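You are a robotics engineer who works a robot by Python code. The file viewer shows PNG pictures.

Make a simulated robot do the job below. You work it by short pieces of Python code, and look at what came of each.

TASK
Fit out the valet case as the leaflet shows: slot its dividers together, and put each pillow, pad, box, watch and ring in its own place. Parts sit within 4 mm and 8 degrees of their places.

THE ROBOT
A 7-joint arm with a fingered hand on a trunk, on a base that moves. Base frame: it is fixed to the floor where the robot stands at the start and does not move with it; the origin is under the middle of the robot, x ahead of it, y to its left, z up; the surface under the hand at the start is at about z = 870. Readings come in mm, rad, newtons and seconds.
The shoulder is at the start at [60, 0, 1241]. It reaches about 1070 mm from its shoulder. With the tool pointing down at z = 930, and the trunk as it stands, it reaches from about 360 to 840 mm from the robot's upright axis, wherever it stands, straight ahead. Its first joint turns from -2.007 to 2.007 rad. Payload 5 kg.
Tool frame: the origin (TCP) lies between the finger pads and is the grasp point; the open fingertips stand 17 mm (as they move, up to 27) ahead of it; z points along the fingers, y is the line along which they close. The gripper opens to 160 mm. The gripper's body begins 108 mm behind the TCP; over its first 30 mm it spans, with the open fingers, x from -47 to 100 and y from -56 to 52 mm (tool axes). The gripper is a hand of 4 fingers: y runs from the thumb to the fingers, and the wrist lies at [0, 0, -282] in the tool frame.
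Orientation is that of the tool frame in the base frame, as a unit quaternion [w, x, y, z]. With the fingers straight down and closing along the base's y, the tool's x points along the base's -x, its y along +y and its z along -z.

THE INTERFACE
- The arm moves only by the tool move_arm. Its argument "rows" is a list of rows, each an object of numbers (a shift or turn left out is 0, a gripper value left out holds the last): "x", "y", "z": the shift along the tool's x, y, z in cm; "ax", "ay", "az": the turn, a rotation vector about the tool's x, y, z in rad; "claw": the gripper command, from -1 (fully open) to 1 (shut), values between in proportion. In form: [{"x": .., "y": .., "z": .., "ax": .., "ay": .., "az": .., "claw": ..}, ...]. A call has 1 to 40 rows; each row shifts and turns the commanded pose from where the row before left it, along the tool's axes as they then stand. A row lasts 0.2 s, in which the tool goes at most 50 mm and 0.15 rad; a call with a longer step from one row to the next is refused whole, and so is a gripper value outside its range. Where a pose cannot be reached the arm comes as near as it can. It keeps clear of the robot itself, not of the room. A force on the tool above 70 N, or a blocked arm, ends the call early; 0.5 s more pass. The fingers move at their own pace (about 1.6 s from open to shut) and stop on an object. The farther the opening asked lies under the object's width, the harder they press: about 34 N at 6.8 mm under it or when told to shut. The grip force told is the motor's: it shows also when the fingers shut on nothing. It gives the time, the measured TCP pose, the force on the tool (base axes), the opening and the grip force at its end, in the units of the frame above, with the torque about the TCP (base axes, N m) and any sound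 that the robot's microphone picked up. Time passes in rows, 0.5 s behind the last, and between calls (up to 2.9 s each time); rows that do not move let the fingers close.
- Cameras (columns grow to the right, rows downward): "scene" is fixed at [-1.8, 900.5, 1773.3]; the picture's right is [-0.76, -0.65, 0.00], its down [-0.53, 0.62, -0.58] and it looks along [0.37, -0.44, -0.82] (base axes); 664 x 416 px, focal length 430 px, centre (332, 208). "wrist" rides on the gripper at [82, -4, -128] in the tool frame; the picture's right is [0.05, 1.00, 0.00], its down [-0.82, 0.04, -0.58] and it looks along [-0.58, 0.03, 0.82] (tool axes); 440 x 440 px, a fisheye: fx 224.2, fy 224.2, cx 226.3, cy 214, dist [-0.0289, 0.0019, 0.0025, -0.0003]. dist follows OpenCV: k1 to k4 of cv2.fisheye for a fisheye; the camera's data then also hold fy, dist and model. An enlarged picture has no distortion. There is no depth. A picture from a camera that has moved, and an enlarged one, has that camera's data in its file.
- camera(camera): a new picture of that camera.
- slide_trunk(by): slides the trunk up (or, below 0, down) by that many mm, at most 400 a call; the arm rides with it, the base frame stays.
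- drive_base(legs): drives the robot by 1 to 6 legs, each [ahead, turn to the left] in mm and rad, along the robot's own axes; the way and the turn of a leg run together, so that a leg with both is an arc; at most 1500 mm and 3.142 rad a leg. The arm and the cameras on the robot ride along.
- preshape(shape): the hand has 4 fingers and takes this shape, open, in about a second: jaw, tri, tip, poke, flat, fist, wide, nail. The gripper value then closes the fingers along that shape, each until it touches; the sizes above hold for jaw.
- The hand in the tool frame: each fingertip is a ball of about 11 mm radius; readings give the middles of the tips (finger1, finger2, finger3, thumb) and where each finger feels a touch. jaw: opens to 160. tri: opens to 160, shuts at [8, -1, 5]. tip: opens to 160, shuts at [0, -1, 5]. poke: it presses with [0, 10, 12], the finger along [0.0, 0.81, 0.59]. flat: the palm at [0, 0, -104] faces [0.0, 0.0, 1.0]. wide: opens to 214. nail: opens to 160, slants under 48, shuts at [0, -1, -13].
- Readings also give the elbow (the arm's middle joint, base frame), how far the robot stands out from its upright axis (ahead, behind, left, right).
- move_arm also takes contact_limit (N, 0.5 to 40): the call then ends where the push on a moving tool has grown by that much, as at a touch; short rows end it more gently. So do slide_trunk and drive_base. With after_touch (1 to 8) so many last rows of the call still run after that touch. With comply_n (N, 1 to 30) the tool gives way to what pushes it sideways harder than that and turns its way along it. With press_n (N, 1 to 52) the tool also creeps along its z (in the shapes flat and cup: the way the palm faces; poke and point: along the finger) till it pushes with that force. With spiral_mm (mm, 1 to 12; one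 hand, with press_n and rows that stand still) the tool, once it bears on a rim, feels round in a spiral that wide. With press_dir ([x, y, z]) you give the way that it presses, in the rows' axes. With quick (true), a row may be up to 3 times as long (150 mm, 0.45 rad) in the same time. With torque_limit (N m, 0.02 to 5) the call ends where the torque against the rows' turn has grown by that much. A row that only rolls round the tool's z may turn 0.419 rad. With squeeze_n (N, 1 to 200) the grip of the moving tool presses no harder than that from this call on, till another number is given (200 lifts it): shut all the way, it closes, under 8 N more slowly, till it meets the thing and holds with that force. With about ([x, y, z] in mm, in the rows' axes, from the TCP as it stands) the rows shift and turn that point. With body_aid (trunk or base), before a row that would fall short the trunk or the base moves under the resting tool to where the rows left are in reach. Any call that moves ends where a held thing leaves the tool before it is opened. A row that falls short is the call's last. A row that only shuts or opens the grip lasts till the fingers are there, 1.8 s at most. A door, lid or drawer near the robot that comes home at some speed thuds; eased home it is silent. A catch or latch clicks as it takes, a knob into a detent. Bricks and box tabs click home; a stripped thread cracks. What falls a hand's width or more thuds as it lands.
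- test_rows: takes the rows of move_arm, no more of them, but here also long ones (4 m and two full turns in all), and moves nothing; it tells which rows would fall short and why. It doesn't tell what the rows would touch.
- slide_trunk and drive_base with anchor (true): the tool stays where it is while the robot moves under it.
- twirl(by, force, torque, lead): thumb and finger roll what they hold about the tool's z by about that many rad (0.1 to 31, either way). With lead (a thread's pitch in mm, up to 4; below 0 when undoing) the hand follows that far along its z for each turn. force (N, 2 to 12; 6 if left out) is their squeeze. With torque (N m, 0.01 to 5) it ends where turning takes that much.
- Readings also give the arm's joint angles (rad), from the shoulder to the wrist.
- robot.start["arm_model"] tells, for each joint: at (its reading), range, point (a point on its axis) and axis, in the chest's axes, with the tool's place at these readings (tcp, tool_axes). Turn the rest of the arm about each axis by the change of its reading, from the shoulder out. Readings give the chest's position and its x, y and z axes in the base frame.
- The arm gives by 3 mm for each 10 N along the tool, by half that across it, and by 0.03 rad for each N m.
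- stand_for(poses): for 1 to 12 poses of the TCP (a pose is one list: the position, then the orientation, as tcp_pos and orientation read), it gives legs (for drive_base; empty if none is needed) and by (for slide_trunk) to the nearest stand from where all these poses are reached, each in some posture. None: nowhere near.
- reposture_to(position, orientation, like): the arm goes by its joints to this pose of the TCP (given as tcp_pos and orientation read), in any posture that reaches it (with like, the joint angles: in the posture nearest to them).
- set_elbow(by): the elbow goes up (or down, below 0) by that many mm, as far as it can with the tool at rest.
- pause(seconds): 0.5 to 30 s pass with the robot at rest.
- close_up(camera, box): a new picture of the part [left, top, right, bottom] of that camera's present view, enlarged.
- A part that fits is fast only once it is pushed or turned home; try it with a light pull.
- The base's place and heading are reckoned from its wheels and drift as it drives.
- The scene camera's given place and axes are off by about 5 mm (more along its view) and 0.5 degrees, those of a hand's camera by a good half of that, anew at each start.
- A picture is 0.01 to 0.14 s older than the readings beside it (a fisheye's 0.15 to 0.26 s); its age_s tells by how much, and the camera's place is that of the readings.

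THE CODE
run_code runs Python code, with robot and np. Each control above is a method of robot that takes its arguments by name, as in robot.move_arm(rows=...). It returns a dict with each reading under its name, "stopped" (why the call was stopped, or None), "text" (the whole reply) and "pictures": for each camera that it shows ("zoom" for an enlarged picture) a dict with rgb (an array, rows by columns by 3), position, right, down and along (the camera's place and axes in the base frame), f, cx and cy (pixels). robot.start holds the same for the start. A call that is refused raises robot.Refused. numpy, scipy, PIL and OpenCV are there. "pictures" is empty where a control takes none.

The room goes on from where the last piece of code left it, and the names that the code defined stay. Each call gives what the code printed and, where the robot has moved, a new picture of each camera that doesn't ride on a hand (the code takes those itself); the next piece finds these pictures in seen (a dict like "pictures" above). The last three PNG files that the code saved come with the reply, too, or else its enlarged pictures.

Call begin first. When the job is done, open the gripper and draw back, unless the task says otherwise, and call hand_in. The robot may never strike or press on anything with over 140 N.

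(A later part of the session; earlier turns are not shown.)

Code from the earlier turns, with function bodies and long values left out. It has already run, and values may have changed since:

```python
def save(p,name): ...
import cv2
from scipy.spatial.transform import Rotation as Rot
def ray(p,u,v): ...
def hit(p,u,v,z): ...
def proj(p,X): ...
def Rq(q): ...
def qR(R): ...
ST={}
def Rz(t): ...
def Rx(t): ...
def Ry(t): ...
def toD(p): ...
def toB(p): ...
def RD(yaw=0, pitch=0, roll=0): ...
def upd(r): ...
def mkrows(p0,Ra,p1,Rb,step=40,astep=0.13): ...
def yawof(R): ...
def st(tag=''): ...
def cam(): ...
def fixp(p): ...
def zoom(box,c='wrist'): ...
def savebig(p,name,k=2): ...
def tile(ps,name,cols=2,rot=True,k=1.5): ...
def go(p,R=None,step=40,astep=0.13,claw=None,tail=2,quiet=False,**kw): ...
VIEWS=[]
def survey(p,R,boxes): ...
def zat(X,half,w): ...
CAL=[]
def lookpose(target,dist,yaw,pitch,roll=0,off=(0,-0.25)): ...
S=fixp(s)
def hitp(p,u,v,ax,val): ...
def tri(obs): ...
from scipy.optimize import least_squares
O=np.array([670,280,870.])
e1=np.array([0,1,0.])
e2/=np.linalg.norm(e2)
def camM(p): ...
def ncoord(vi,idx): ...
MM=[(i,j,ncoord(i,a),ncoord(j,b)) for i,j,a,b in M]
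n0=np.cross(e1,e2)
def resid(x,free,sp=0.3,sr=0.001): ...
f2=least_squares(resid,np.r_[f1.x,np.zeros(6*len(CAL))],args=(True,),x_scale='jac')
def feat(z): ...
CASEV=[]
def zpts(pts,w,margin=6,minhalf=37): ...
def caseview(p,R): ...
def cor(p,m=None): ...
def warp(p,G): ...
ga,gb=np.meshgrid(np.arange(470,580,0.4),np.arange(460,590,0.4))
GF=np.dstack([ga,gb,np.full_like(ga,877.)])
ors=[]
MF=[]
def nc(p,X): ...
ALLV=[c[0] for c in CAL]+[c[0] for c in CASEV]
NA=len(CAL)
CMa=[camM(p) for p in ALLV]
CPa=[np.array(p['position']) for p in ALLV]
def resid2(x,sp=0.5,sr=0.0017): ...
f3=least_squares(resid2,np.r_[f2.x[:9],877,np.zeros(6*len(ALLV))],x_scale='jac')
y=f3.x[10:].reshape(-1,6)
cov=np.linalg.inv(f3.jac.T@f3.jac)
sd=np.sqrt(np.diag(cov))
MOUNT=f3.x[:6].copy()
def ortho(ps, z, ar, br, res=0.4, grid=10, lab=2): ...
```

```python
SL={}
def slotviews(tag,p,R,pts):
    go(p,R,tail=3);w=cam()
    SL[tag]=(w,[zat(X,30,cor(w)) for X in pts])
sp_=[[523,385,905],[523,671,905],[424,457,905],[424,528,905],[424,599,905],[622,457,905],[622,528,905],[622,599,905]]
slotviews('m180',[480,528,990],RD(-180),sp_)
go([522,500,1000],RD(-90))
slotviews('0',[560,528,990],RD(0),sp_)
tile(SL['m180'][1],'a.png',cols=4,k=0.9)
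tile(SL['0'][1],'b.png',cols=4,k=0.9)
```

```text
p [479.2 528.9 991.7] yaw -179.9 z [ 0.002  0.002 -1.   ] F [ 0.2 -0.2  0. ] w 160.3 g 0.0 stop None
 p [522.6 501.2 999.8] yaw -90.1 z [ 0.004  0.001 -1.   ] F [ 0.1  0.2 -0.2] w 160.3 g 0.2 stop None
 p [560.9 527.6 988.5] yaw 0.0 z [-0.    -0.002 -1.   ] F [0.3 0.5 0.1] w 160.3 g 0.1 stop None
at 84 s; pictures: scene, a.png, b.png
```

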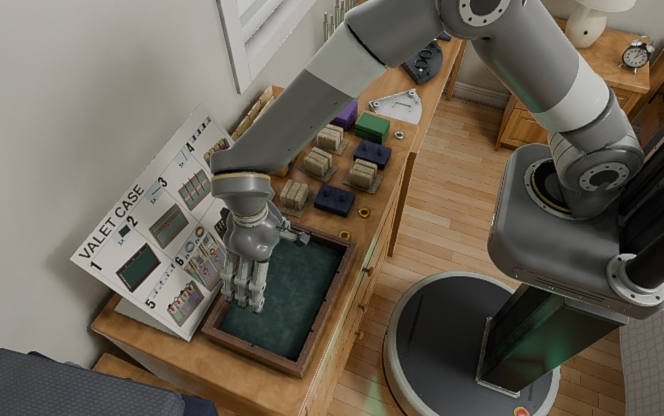

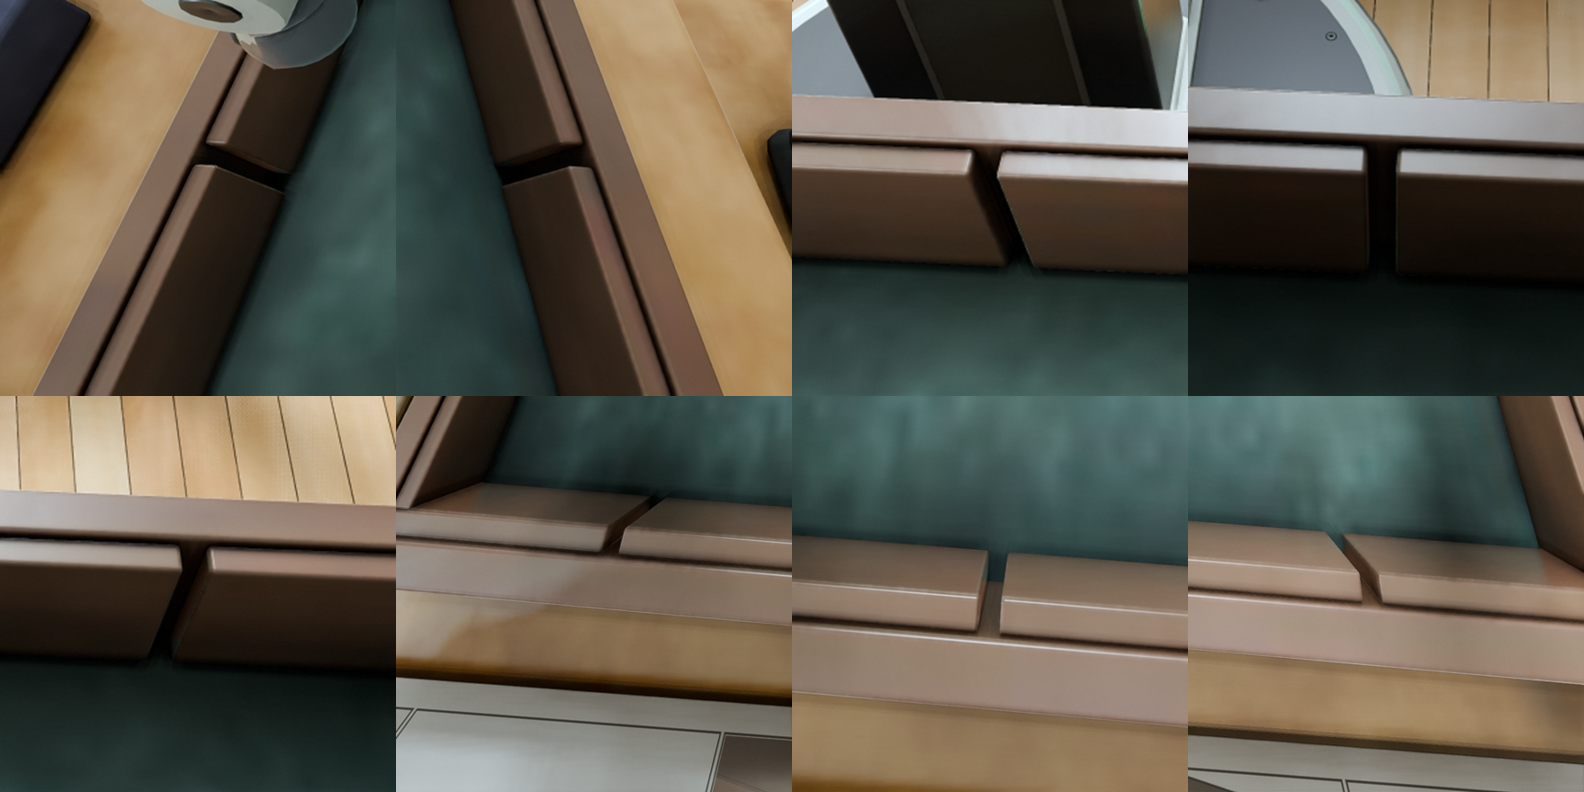

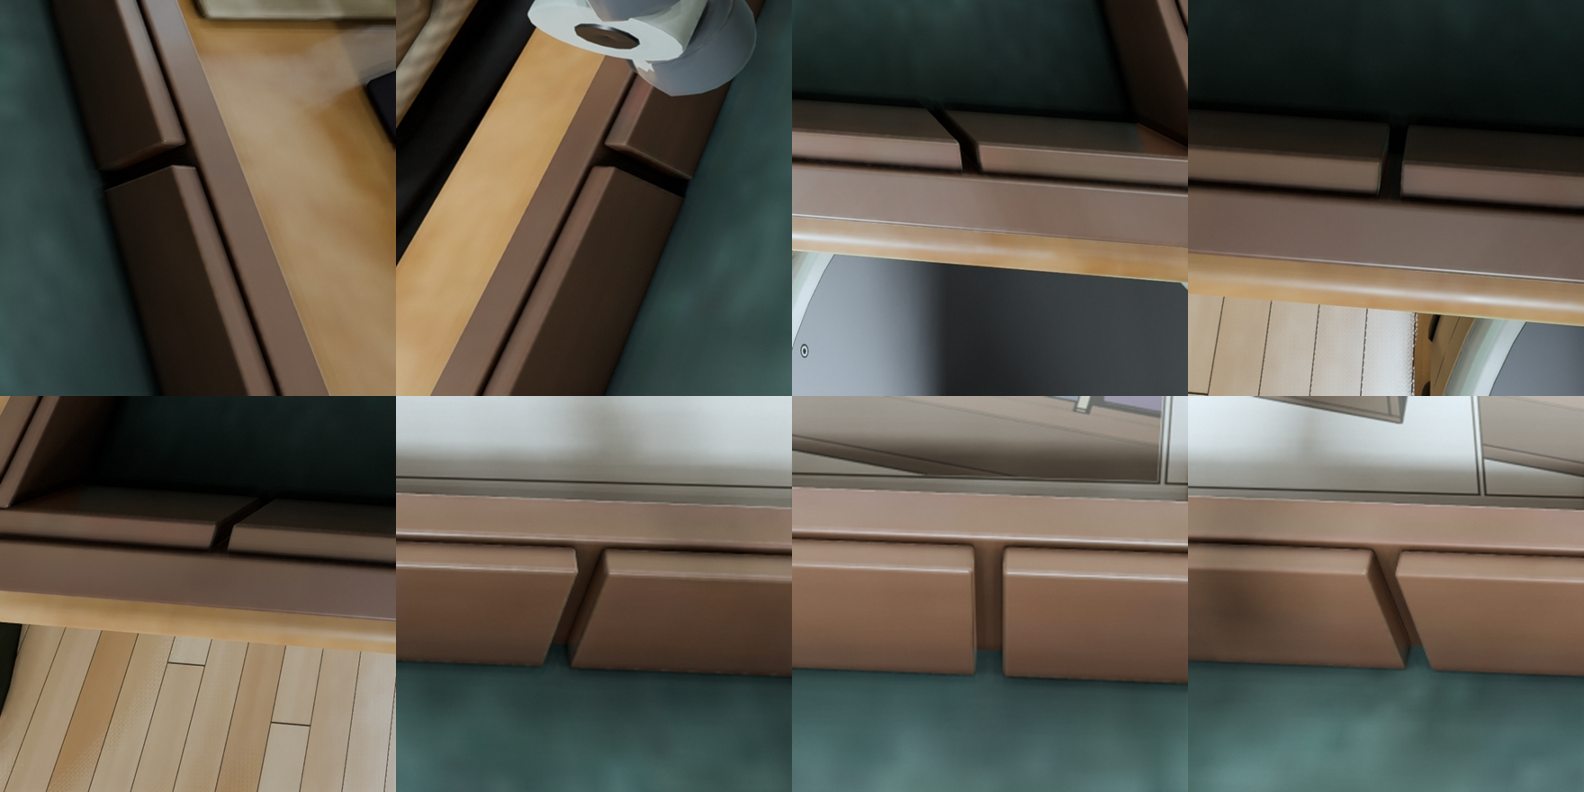

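```python
def bright(im,g=0.6): 
    return (255*(im/255.)**g).astype(np.uint8)
Z=912
ims=[]
for tag in('m180','0'):
    for k,X in enumerate(sp_):
        p=dict(SL[tag][1][k]);p['rgb']=bright(p['rgb'])
        ims.append(ortho(p,Z,(X[0]-18,X[0]+18),(X[1]-18,X[1]+18),res=0.1,grid=2,lab=3))
tile([ims[i] for i in (0,1,2,3,8,9,10,11)],'a.png',cols=4,rot=False,k=1)
tile([ims[i] for i in (4,5,6,7,12,13,14,15)],'b.png',cols=4,rot=False,k=1)
```

```text
at 84 s; pictures: a.png, b.png
```

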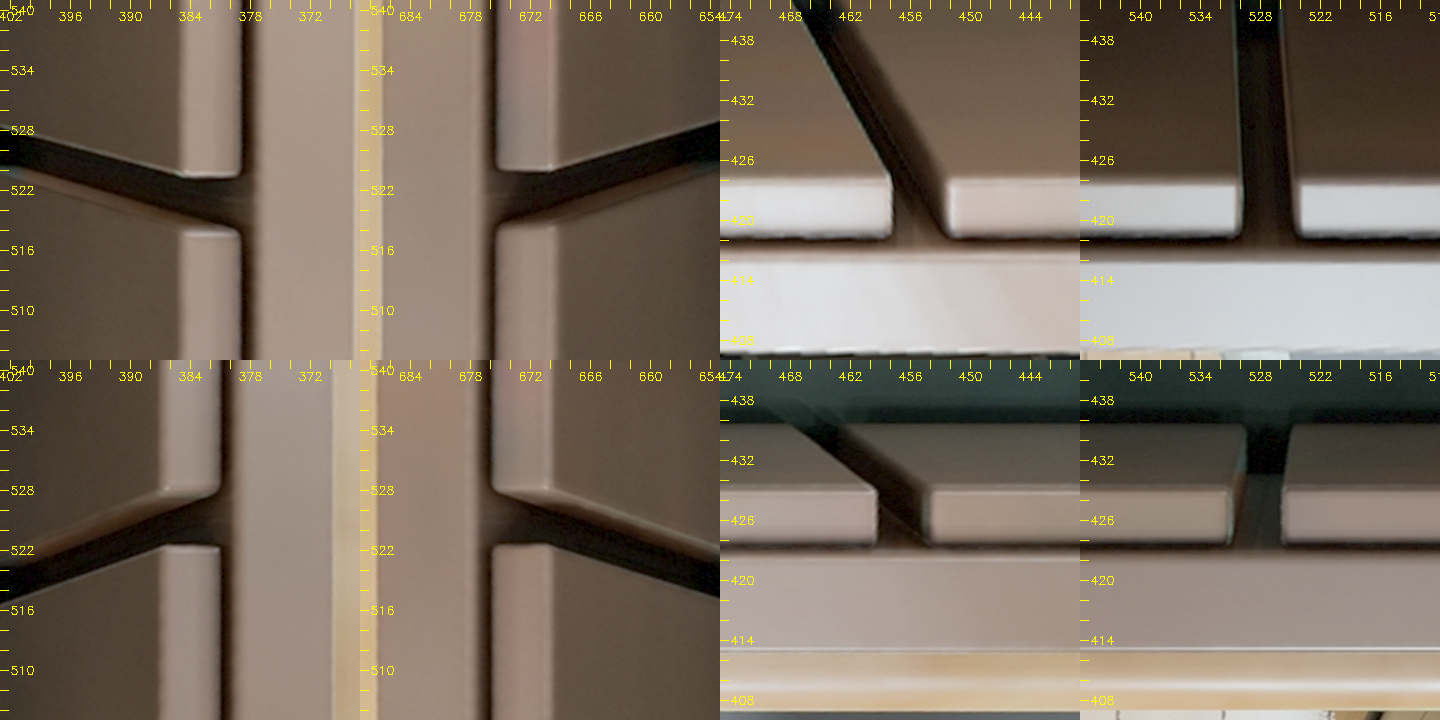

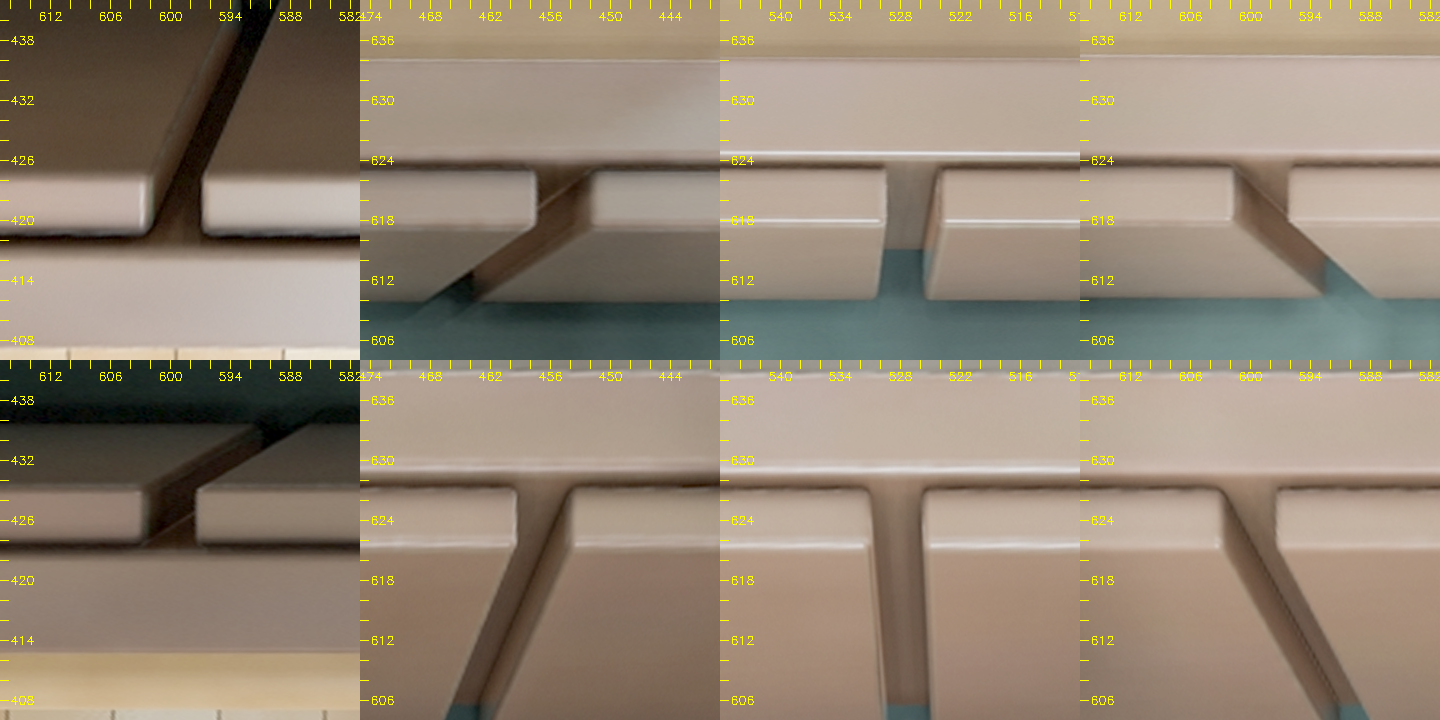

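```python
go([560,400,1060],RD(0),quiet=True)
go([680,130,1070],RD(0),tail=3)
w1=cam();savebig(w1,'a.png')
RK1=[zat([790,b,900],40,cor(w1)) for b in (30,130,230)]+[zat([700,b,900],40,cor(w1)) for b in (30,130,230)]
tile([RK1[i] for i in (2,1,0,5,4,3)],'b.png',cols=3,k=1.1)
```

```text
p [ 676.7  130.7 1074.2] yaw 0.0 z [-0.    -0.002 -1.   ] F [ 0.  -0.4 -0.3] w 160.3 g 0.0 stop None
at 89 s; pictures: scene, a.png, b.png
```

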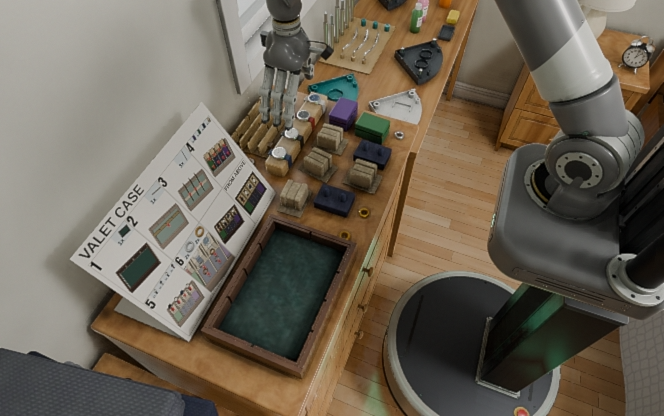

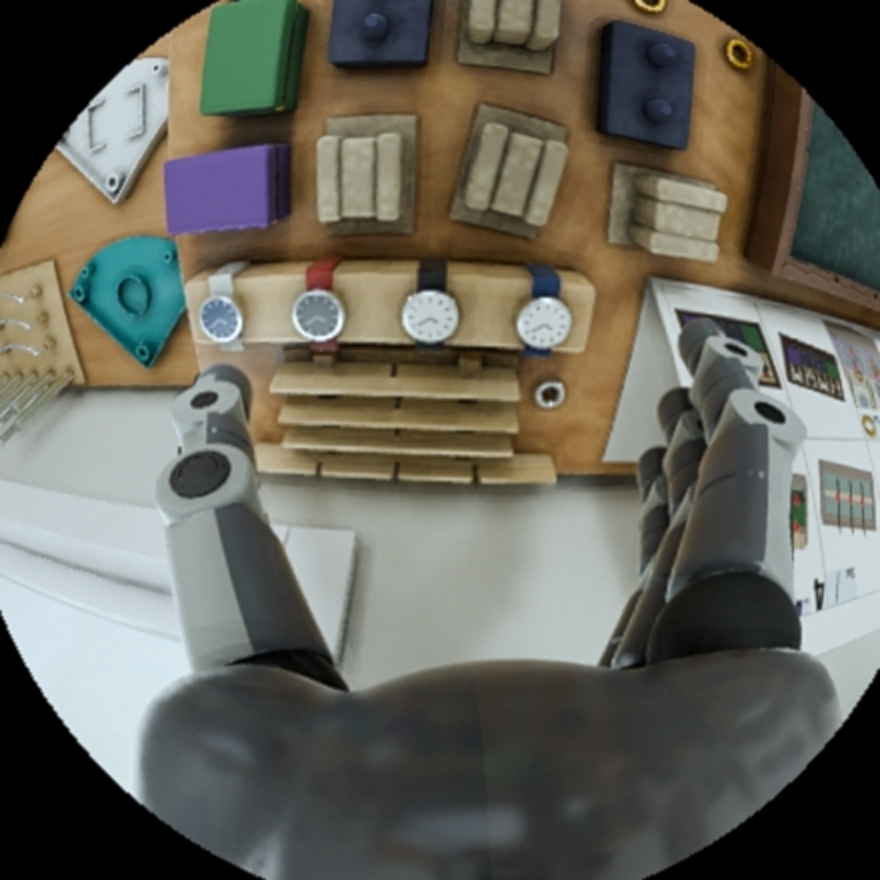

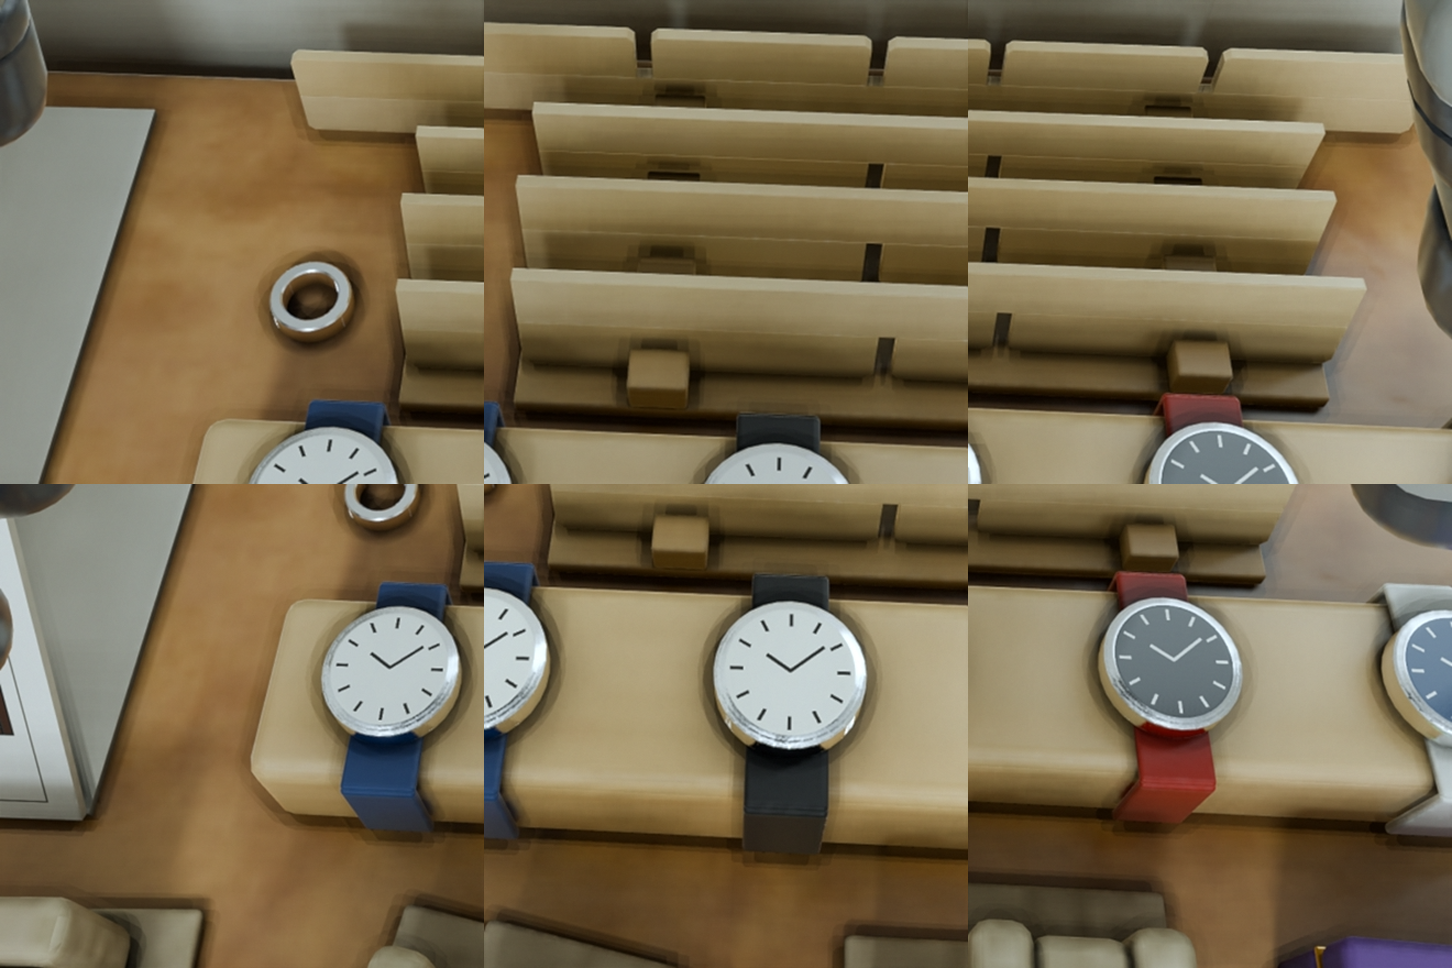

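```python
W1=cor(w1)
print('window corner',tri([(W1,177.5,265),(S,238,93)]))
v=cor(VIEWS[1][0]);
print('table back',hit(W1,290,237,870))
go([690,150,1070],RD(-60),tail=3)
w2=cam();savebig(w2,'a.png')
RK2=[zat([790,b,900],45,cor(w2)) for b in (20,110,210)]
tile(RK2,'b.png',cols=3,k=1.1)
print(ST['r']['joint angles'])
```

```text
window corner (array([905.89 ,  47.379, 938.305]), [array([-1.3,  3.3]), array([1.1, 2.1])])
table back [879.855 268.    870.   ]
 p [ 693.1  150.  1067.4] yaw -59.9 z [ 0.003  0.003 -1.   ] F [-0.5 -0.2  0.3] w 160.3 g 0.2 stop None
[0.143, 0.698, -0.014, 1.396, -0.325, 1.229, -1.004]
at 91 s; pictures: scene, a.png, b.png
```

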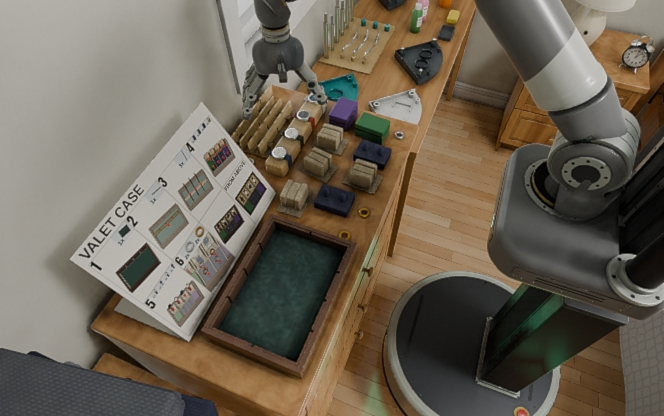

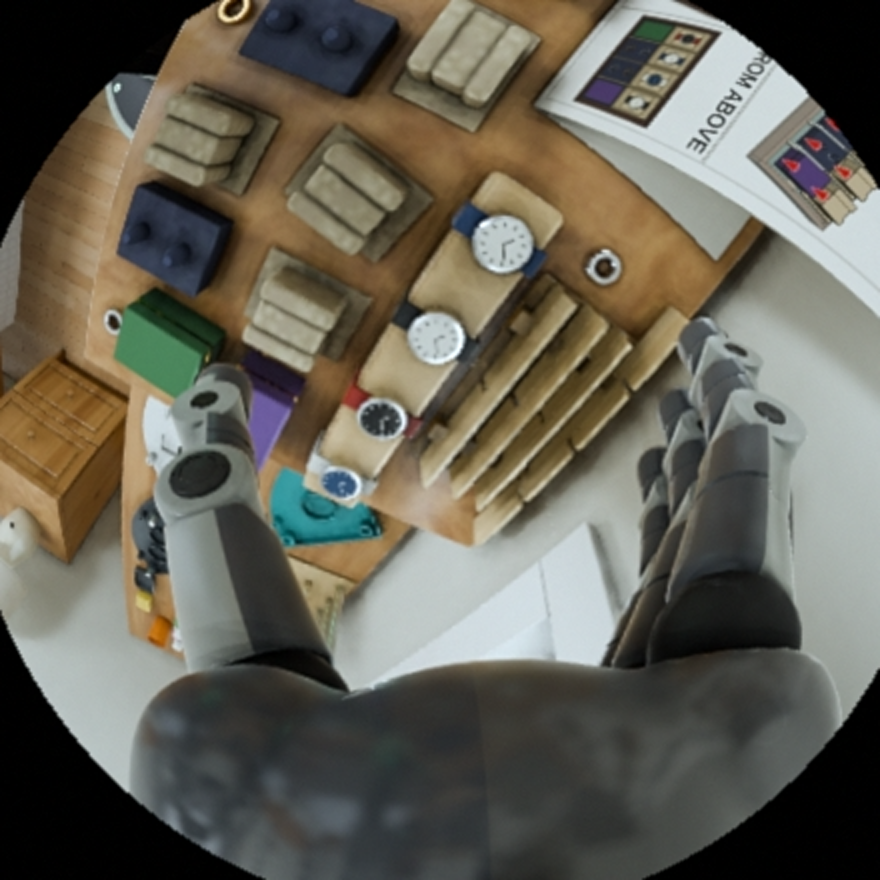

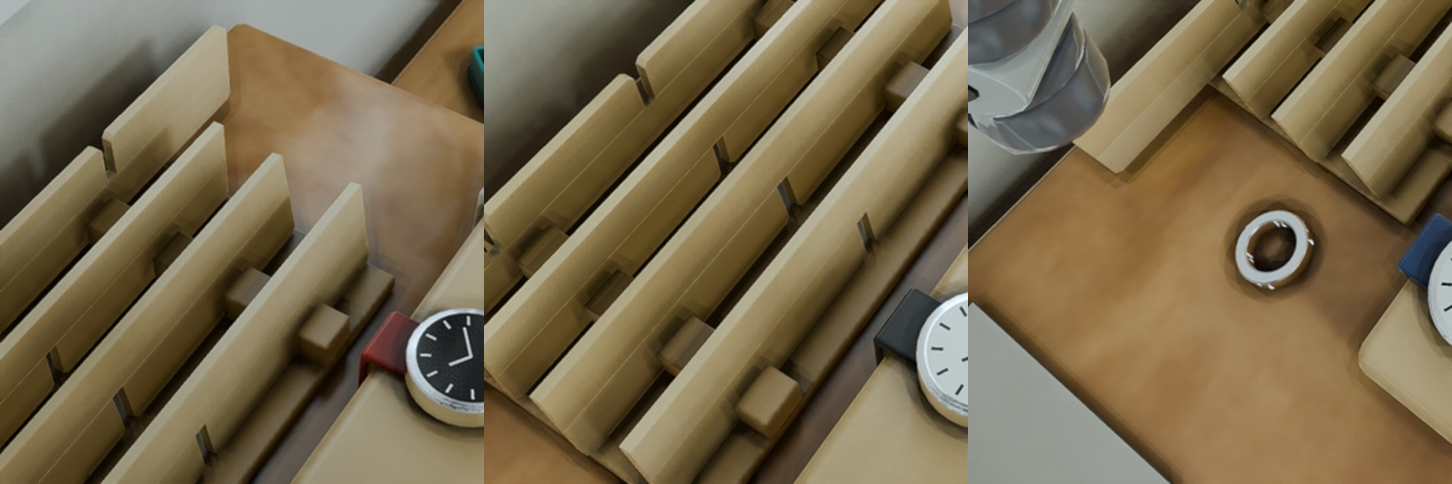

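```python
def T(ps,idx,x,y,k=1.1,cols=3,rot=True):
    # pixel (x,y) in a tile picture -> (picture,u,v)
    n=440*k;c=int(x//n);r_=int(y//n);p=ps[idx[r_*cols+c]] if idx else ps[r_*cols+c]
    u=(x-c*n+0.5)/k-0.5;v=(y-r_*n+0.5)/k-0.5
    if rot:u,v=439-u,439-v
    return (cor(p),u,v)
i1=(2,1,0,5,4,3)
print('short1 right top',tri([T(RK1,i1,1364,283),T(RK2,None,355,184)]))
print('short2 right top',tri([T(RK1,i1,1334,195),T(RK2,None,277,154)]))
print('short3 right top',tri([T(RK1,i1,1323,127),T(RK2,None,219,123)]))
print('short1 left top',tri([T(RK1,i1,512,273),T(RK2,None,623,452)]))
print('short2 left top',tri([T(RK1,i1,517,180),T(RK2,None,534,400)]))
print('long notch right, left corner',tri([T(RK1,i1,1203,50),T(RK2,None,92,147)]))
print('long left bottom',tri([T(RK1,i1,311,128),T(RK2,None,1119,172)]))
print('ring',tri([T(RK1,i1,311,297),T(RK2,None,1273,248)]))
W2=cor(w2)
print('window',tri([(W1,177.5,265),(W2,292.5,262)]),tri([(S,238,93),(W2,292.5,262)]))
print('table corner',hit(*T(RK2,None,242,25),870))
go([760,130,1060],RD(-90),tail=3)
w3=cam();savebig(w3,'a.png')
RK3=[zat([795,b,900],45,cor(w3)) for b in (10,100,200)]
tile(RK3,'b.png',cols=3,k=1.1)
print(ST['r']['joint angles'])
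```

```text
short1 right top (array([766.119, -11.151, 916.244]), [array([-0.2,  0.5]), array([-0.2, -0.4])])
short2 right top (array([794.8  ,  -8.016, 917.263]), [array([-0.2,  0.4]), array([-0.2, -0.4])])
short3 right top (array([819.204,  -9.082, 918.014]), [array([-0.2,  0.4]), array([-0.1, -0.3])])
short1 left top (array([767.22 , 183.544, 914.33 ]), [array([ 0.3, -0.5]), array([0.2, 0.5])])
short2 left top (array([796.328, 186.001, 914.976]), [array([-0.1,  0.2]), array([-0.1, -0.2])])
long notch right, left corner (array([849.561,  22.633, 916.961]), [array([-0.2,  0.5]), array([-0.2, -0.4])])
long left bottom (array([848.022, 227.799, 881.408]), [array([-0.3,  0.7]), array([-0.3, -0.6])])
ring (array([781.58 , 216.283, 880.703]), [array([ 0.3, -0.6]), array([0.2, 0.5])])
window (array([880.733,  54.386, 954.21 ]), [array([-0.3,  1. ]), array([-0.5, -1. ])]) (array([926.754,  22.516, 915.471]), [array([0.5, 1.3]), array([0.5, 1.9])])
table corner [ 875.708 -103.551  870.   ]
 p [ 760.3  128.3 1059.6] yaw -90.1 z [ 0.004  0.001 -1.   ] F [0.3 0.  0. ] w 160.3 g 0.1 stop None
[0.101, 0.909, -0.133, 1.04, -0.291, 1.417, -0.609]
at 94 s; pictures: scene, a.png, b.png
```

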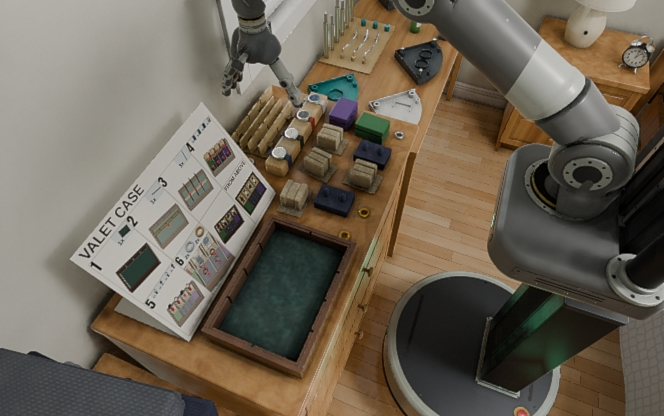

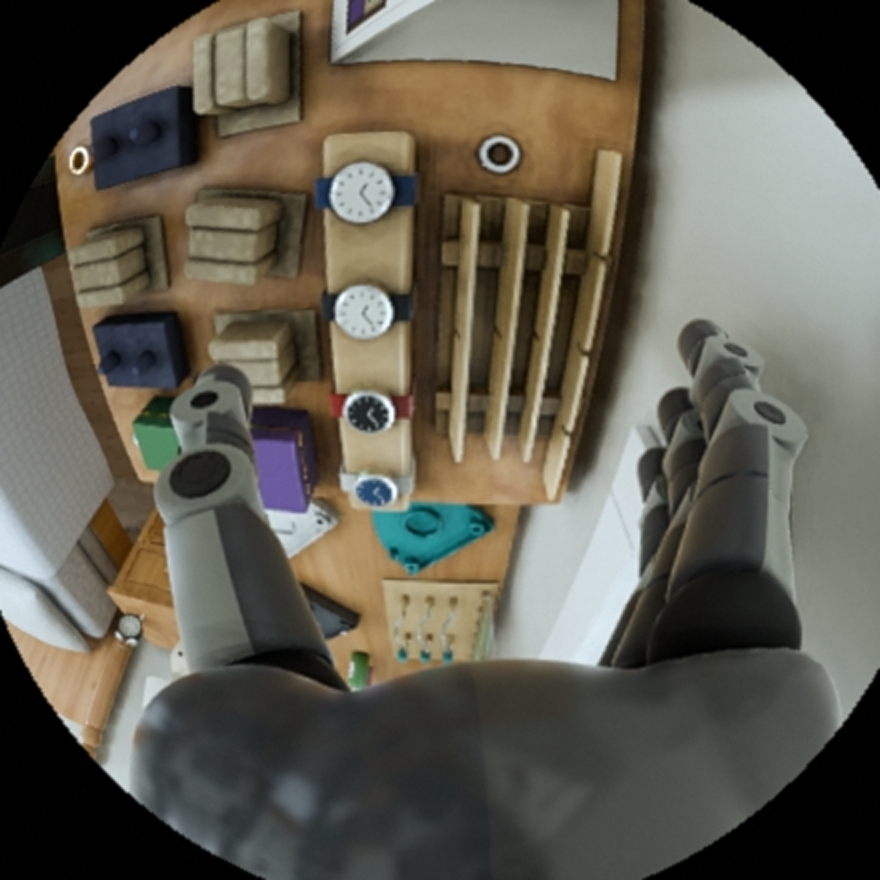

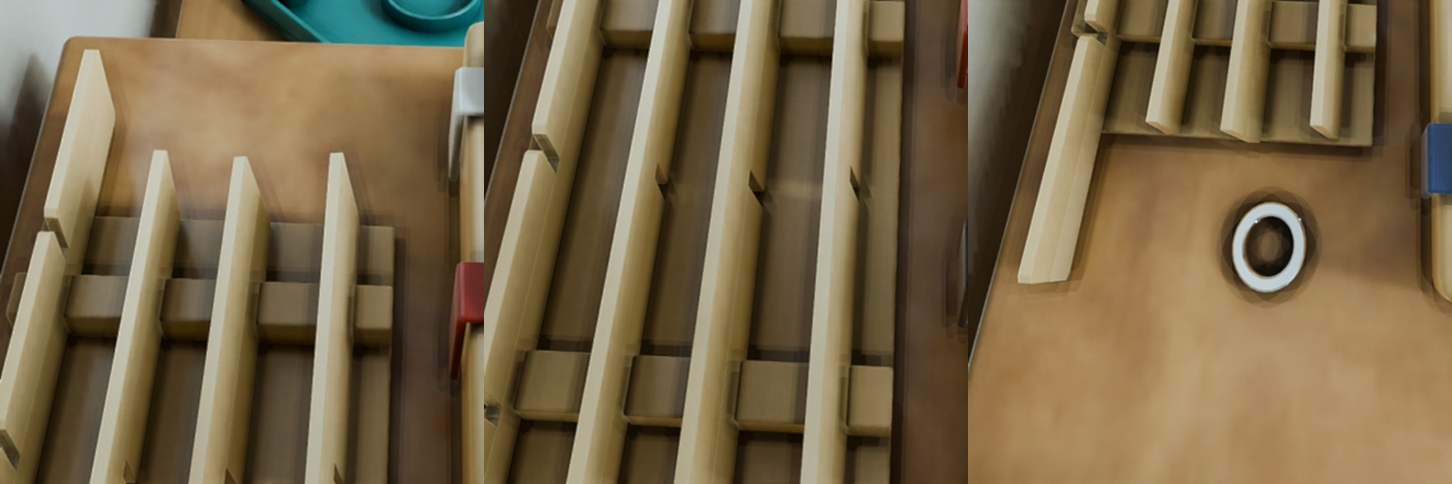

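```python
W3=cor(w3)
za=zat([885,54,954],25,W3)
go([700,200,1040],RD(-30,-10),tail=3)
w4=cam();W4=cor(w4);zb=zat([885,54,954],25,W4)
go([700,0,1040],RD(0,-10),tail=3)
w5=cam();W5=cor(w5);zc=zat([885,54,954],25,W5)
tile([za,zb,zc],'a.png',cols=3,k=1.1)
tile([w4,w5],'b.png',k=1.6)
```

```text
p [ 699.8  201.9 1040.4] yaw -29.9 z [ 0.145 -0.09  -0.985] F [-0.1  0.3 -0.1] w 160.3 g 0.0 stop None
 p [ 699.9   -0.3 1037.7] yaw -0.2 z [ 0.173 -0.003 -0.985] F [-0.1 -0.4  0.2] w 160.3 g 0.1 stop None
at 98 s; pictures: scene, a.png, b.png
```

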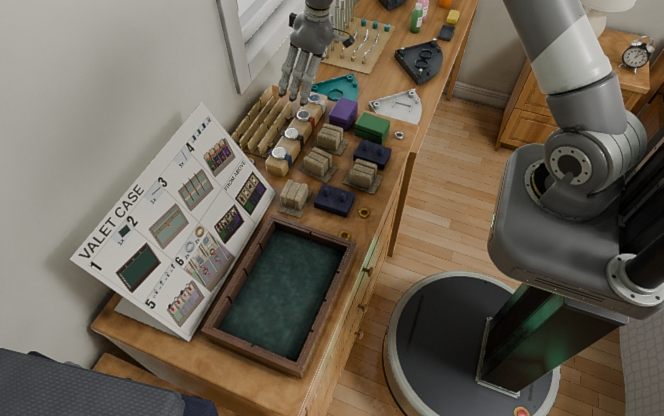

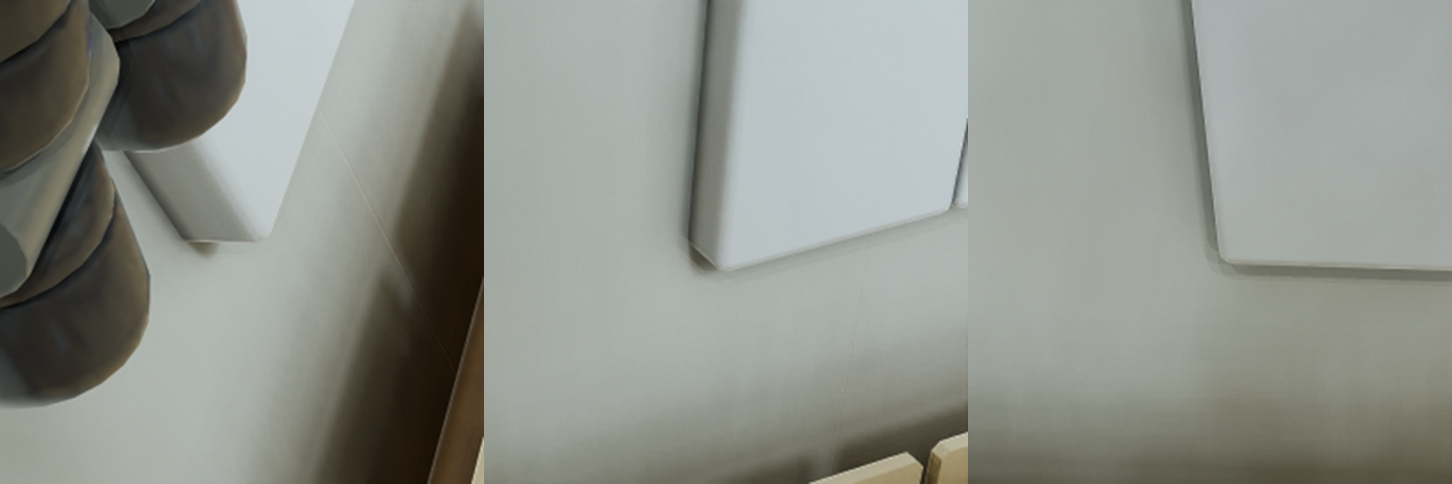

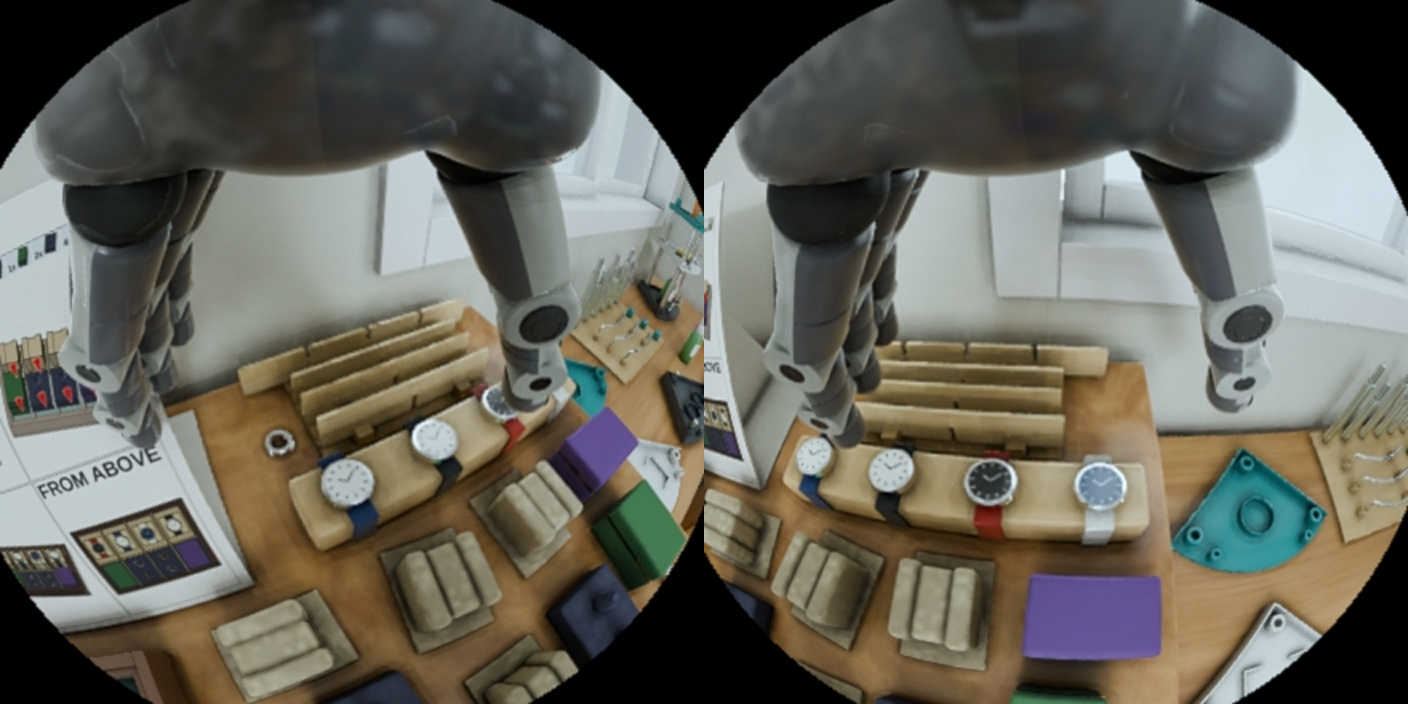

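```python
ZZ=[za,zb,zc]
print('front',tri([T(ZZ,None,268,240),T(ZZ,None,722,270),T(ZZ,None,1222,264)]))
print('back',tri([T(ZZ,None,188,240),T(ZZ,None,689,241)]))
S=dict(S);S['cor']=True
go([520,500,1060],RD(0),quiet=True)
d=np.array([520,500,1060])-S['position'];print(d)
yw=np.degrees(np.arctan2(d[1],d[0]));print(yw)
go([520,560,1020],RD(-55),quiet=True)
r=upd(robot.move_arm(rows=[dict(claw=0.82),{},{}]));print(r['text'])
z=zat([520,560,1100],55,S) if False else None
u,v=proj(S,[520,560,1100])[0]
z=zoom([u-80,v-75,u+80,v+75],'scene');savebig(z,'a.png',1.5)
w=cam();savebig(w,'b.png')
```

```text
front (array([884.097,  52.965, 951.181]), [array([-2.2, -4.9]), array([-0.2,  4.7]), array([-1.8, -1.5])])
back (array([899.715,  51.08 , 948.437]), [array([ 0.9, -2.1]), array([-1.6,  0.7])])
[ 246.435 -357.943 -713.3  ]
-55.4534994438097
clock: 107.4
tcp_pos: [323.5, 693.0, 1018.2]
orientation: [-0.002, 0.316, 0.949, -0.002]
wrist_force: [0.0, 0.2, -1.0]
mean force: [0.03, -0.2, 0.06]
moment: [0.01, -0.01, 0.02]
width: 14.4
grasp_force: 0.2
shape: jaw
fingertips: [[29.9, 16.2, 6.0], [0.3, 16.0, 6.2], [-29.5, 17.7, 6.2], [0.1, -19.0, 3.0]]
joint angles: [-0.473, 0.602, 0.159, 1.719, -0.375, 0.974, -0.171]
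elbow: [153.8, 425.3, 1536.6]
joints allow a turn about the tool's z of: [4.887, -3.142]
trunk travel left (down, up): [-850.0, 140.0]
robot x, y, heading: [-72.4, 220.6, 0.326]
stands out: [608.0, 302.0, 409.0, 345.0]
chest position: [-71.9, 220.4, 1240.8]
chest axes: [[0.9459, 0.3245, -0.0001], [-0.3245, 0.9459, -0.0002], [0.0, 0.0002, 1.0]]
at 107 s; pictures: scene, a.png, b.png
```

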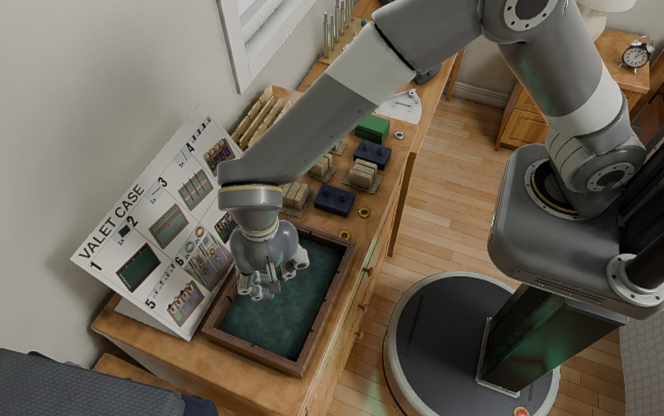

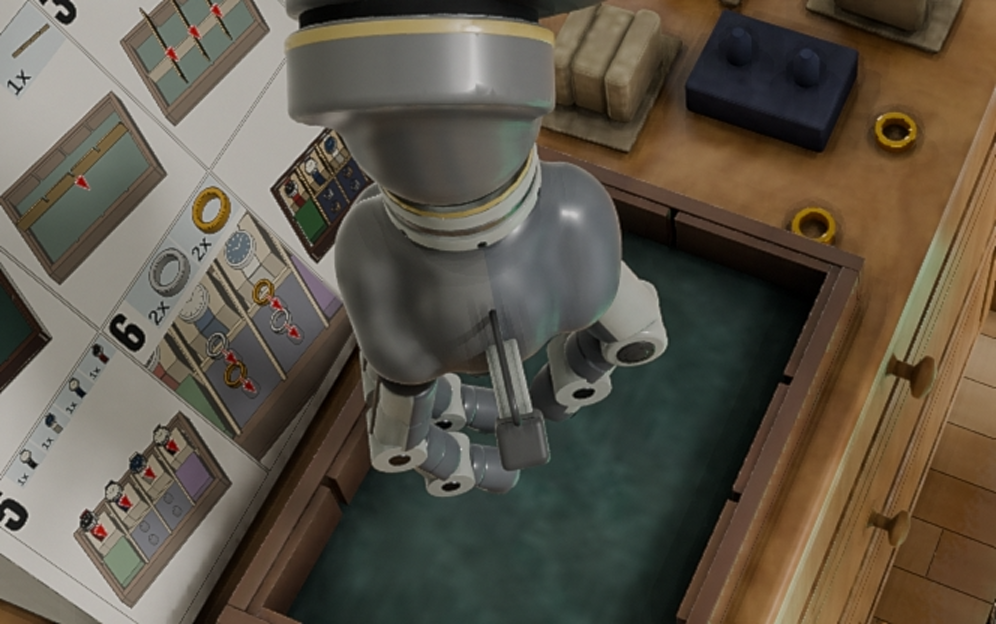

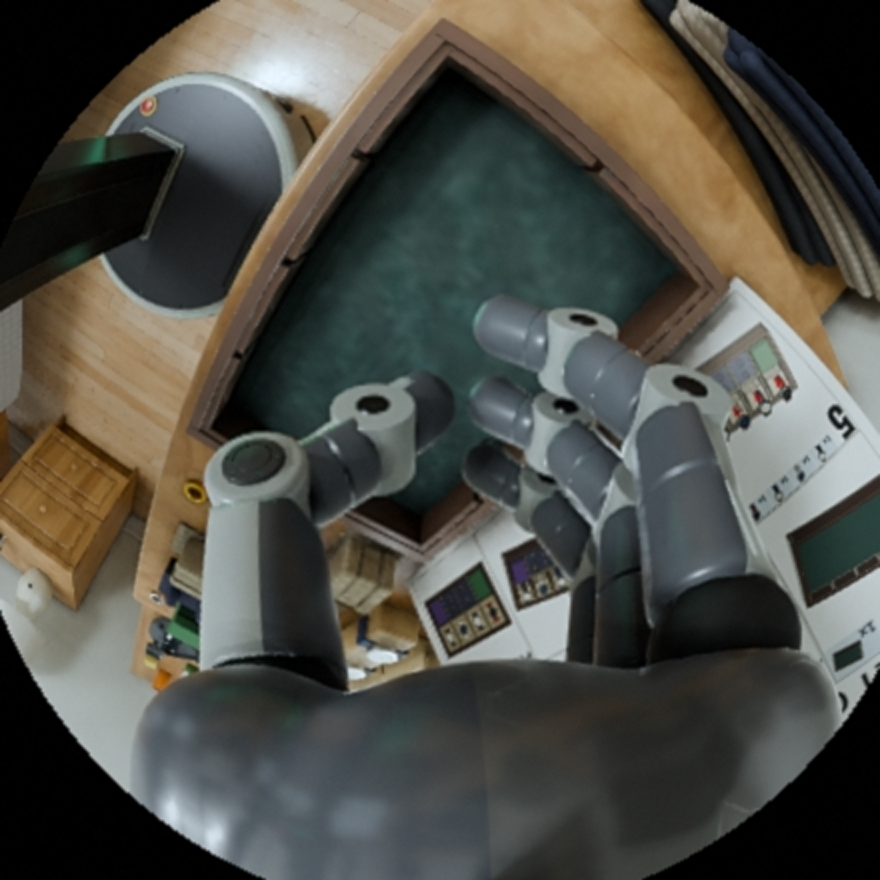

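```python
SH={}
for sh in('tip','nail','tri'):
    r=upd(robot.preshape(shape=sh))
    for c in(0.3,0.82):
        r=upd(robot.move_arm(rows=[dict(claw=c),{},{}]));print(sh,c,r['width'],r['fingertips'])
        w=cam();z=zoom([u-60,v-25,u+60,v+65],'scene');SH[sh,c]=(w,z,r)
tile([SH[sh,c][0] for c in(0.3,0.82) for sh in('tip','nail','tri')],'a.png',cols=3,k=1.2,rot=False)
tile([SH[sh,c][1] for c in(0.3,0.82) for sh in('tip','nail','tri')],'b.png',cols=3,k=0.8,rot=False)
```

```text
tip 0.3 56.0 [[31.0, 123.2, -12.7], [0.0, 38.0, 6.1], [-30.1, 122.7, -12.8], [0.1, -40.3, 4.1]]
tip 0.82 15.2 [[30.4, 123.3, -13.6], [0.1, 17.6, 5.1], [-29.4, 123.7, -14.4], [0.2, -19.4, 4.2]]
nail 0.3 55.9 [[30.6, 123.6, -14.2], [-0.2, 34.3, -5.5], [-30.2, 124.2, -13.7], [0.8, -38.1, -7.6]]
nail 0.82 14.1 [[30.9, 120.8, -11.6], [-0.1, 16.0, -11.9], [-29.5, 121.0, -11.6], [-0.4, -19.6, -13.7]]
tri 0.3 56.0 [[30.4, 37.8, 6.1], [0.1, 38.4, 6.5], [-30.4, 116.3, -6.5], [-0.2, -42.0, 4.1]]
tri 0.82 15.5 [[30.0, 17.0, 5.9], [-0.3, 17.8, 6.7], [-30.3, 122.8, -13.0], [0.1, -19.0, 3.7]]
at 125 s; pictures: scene, a.png, b.png
```

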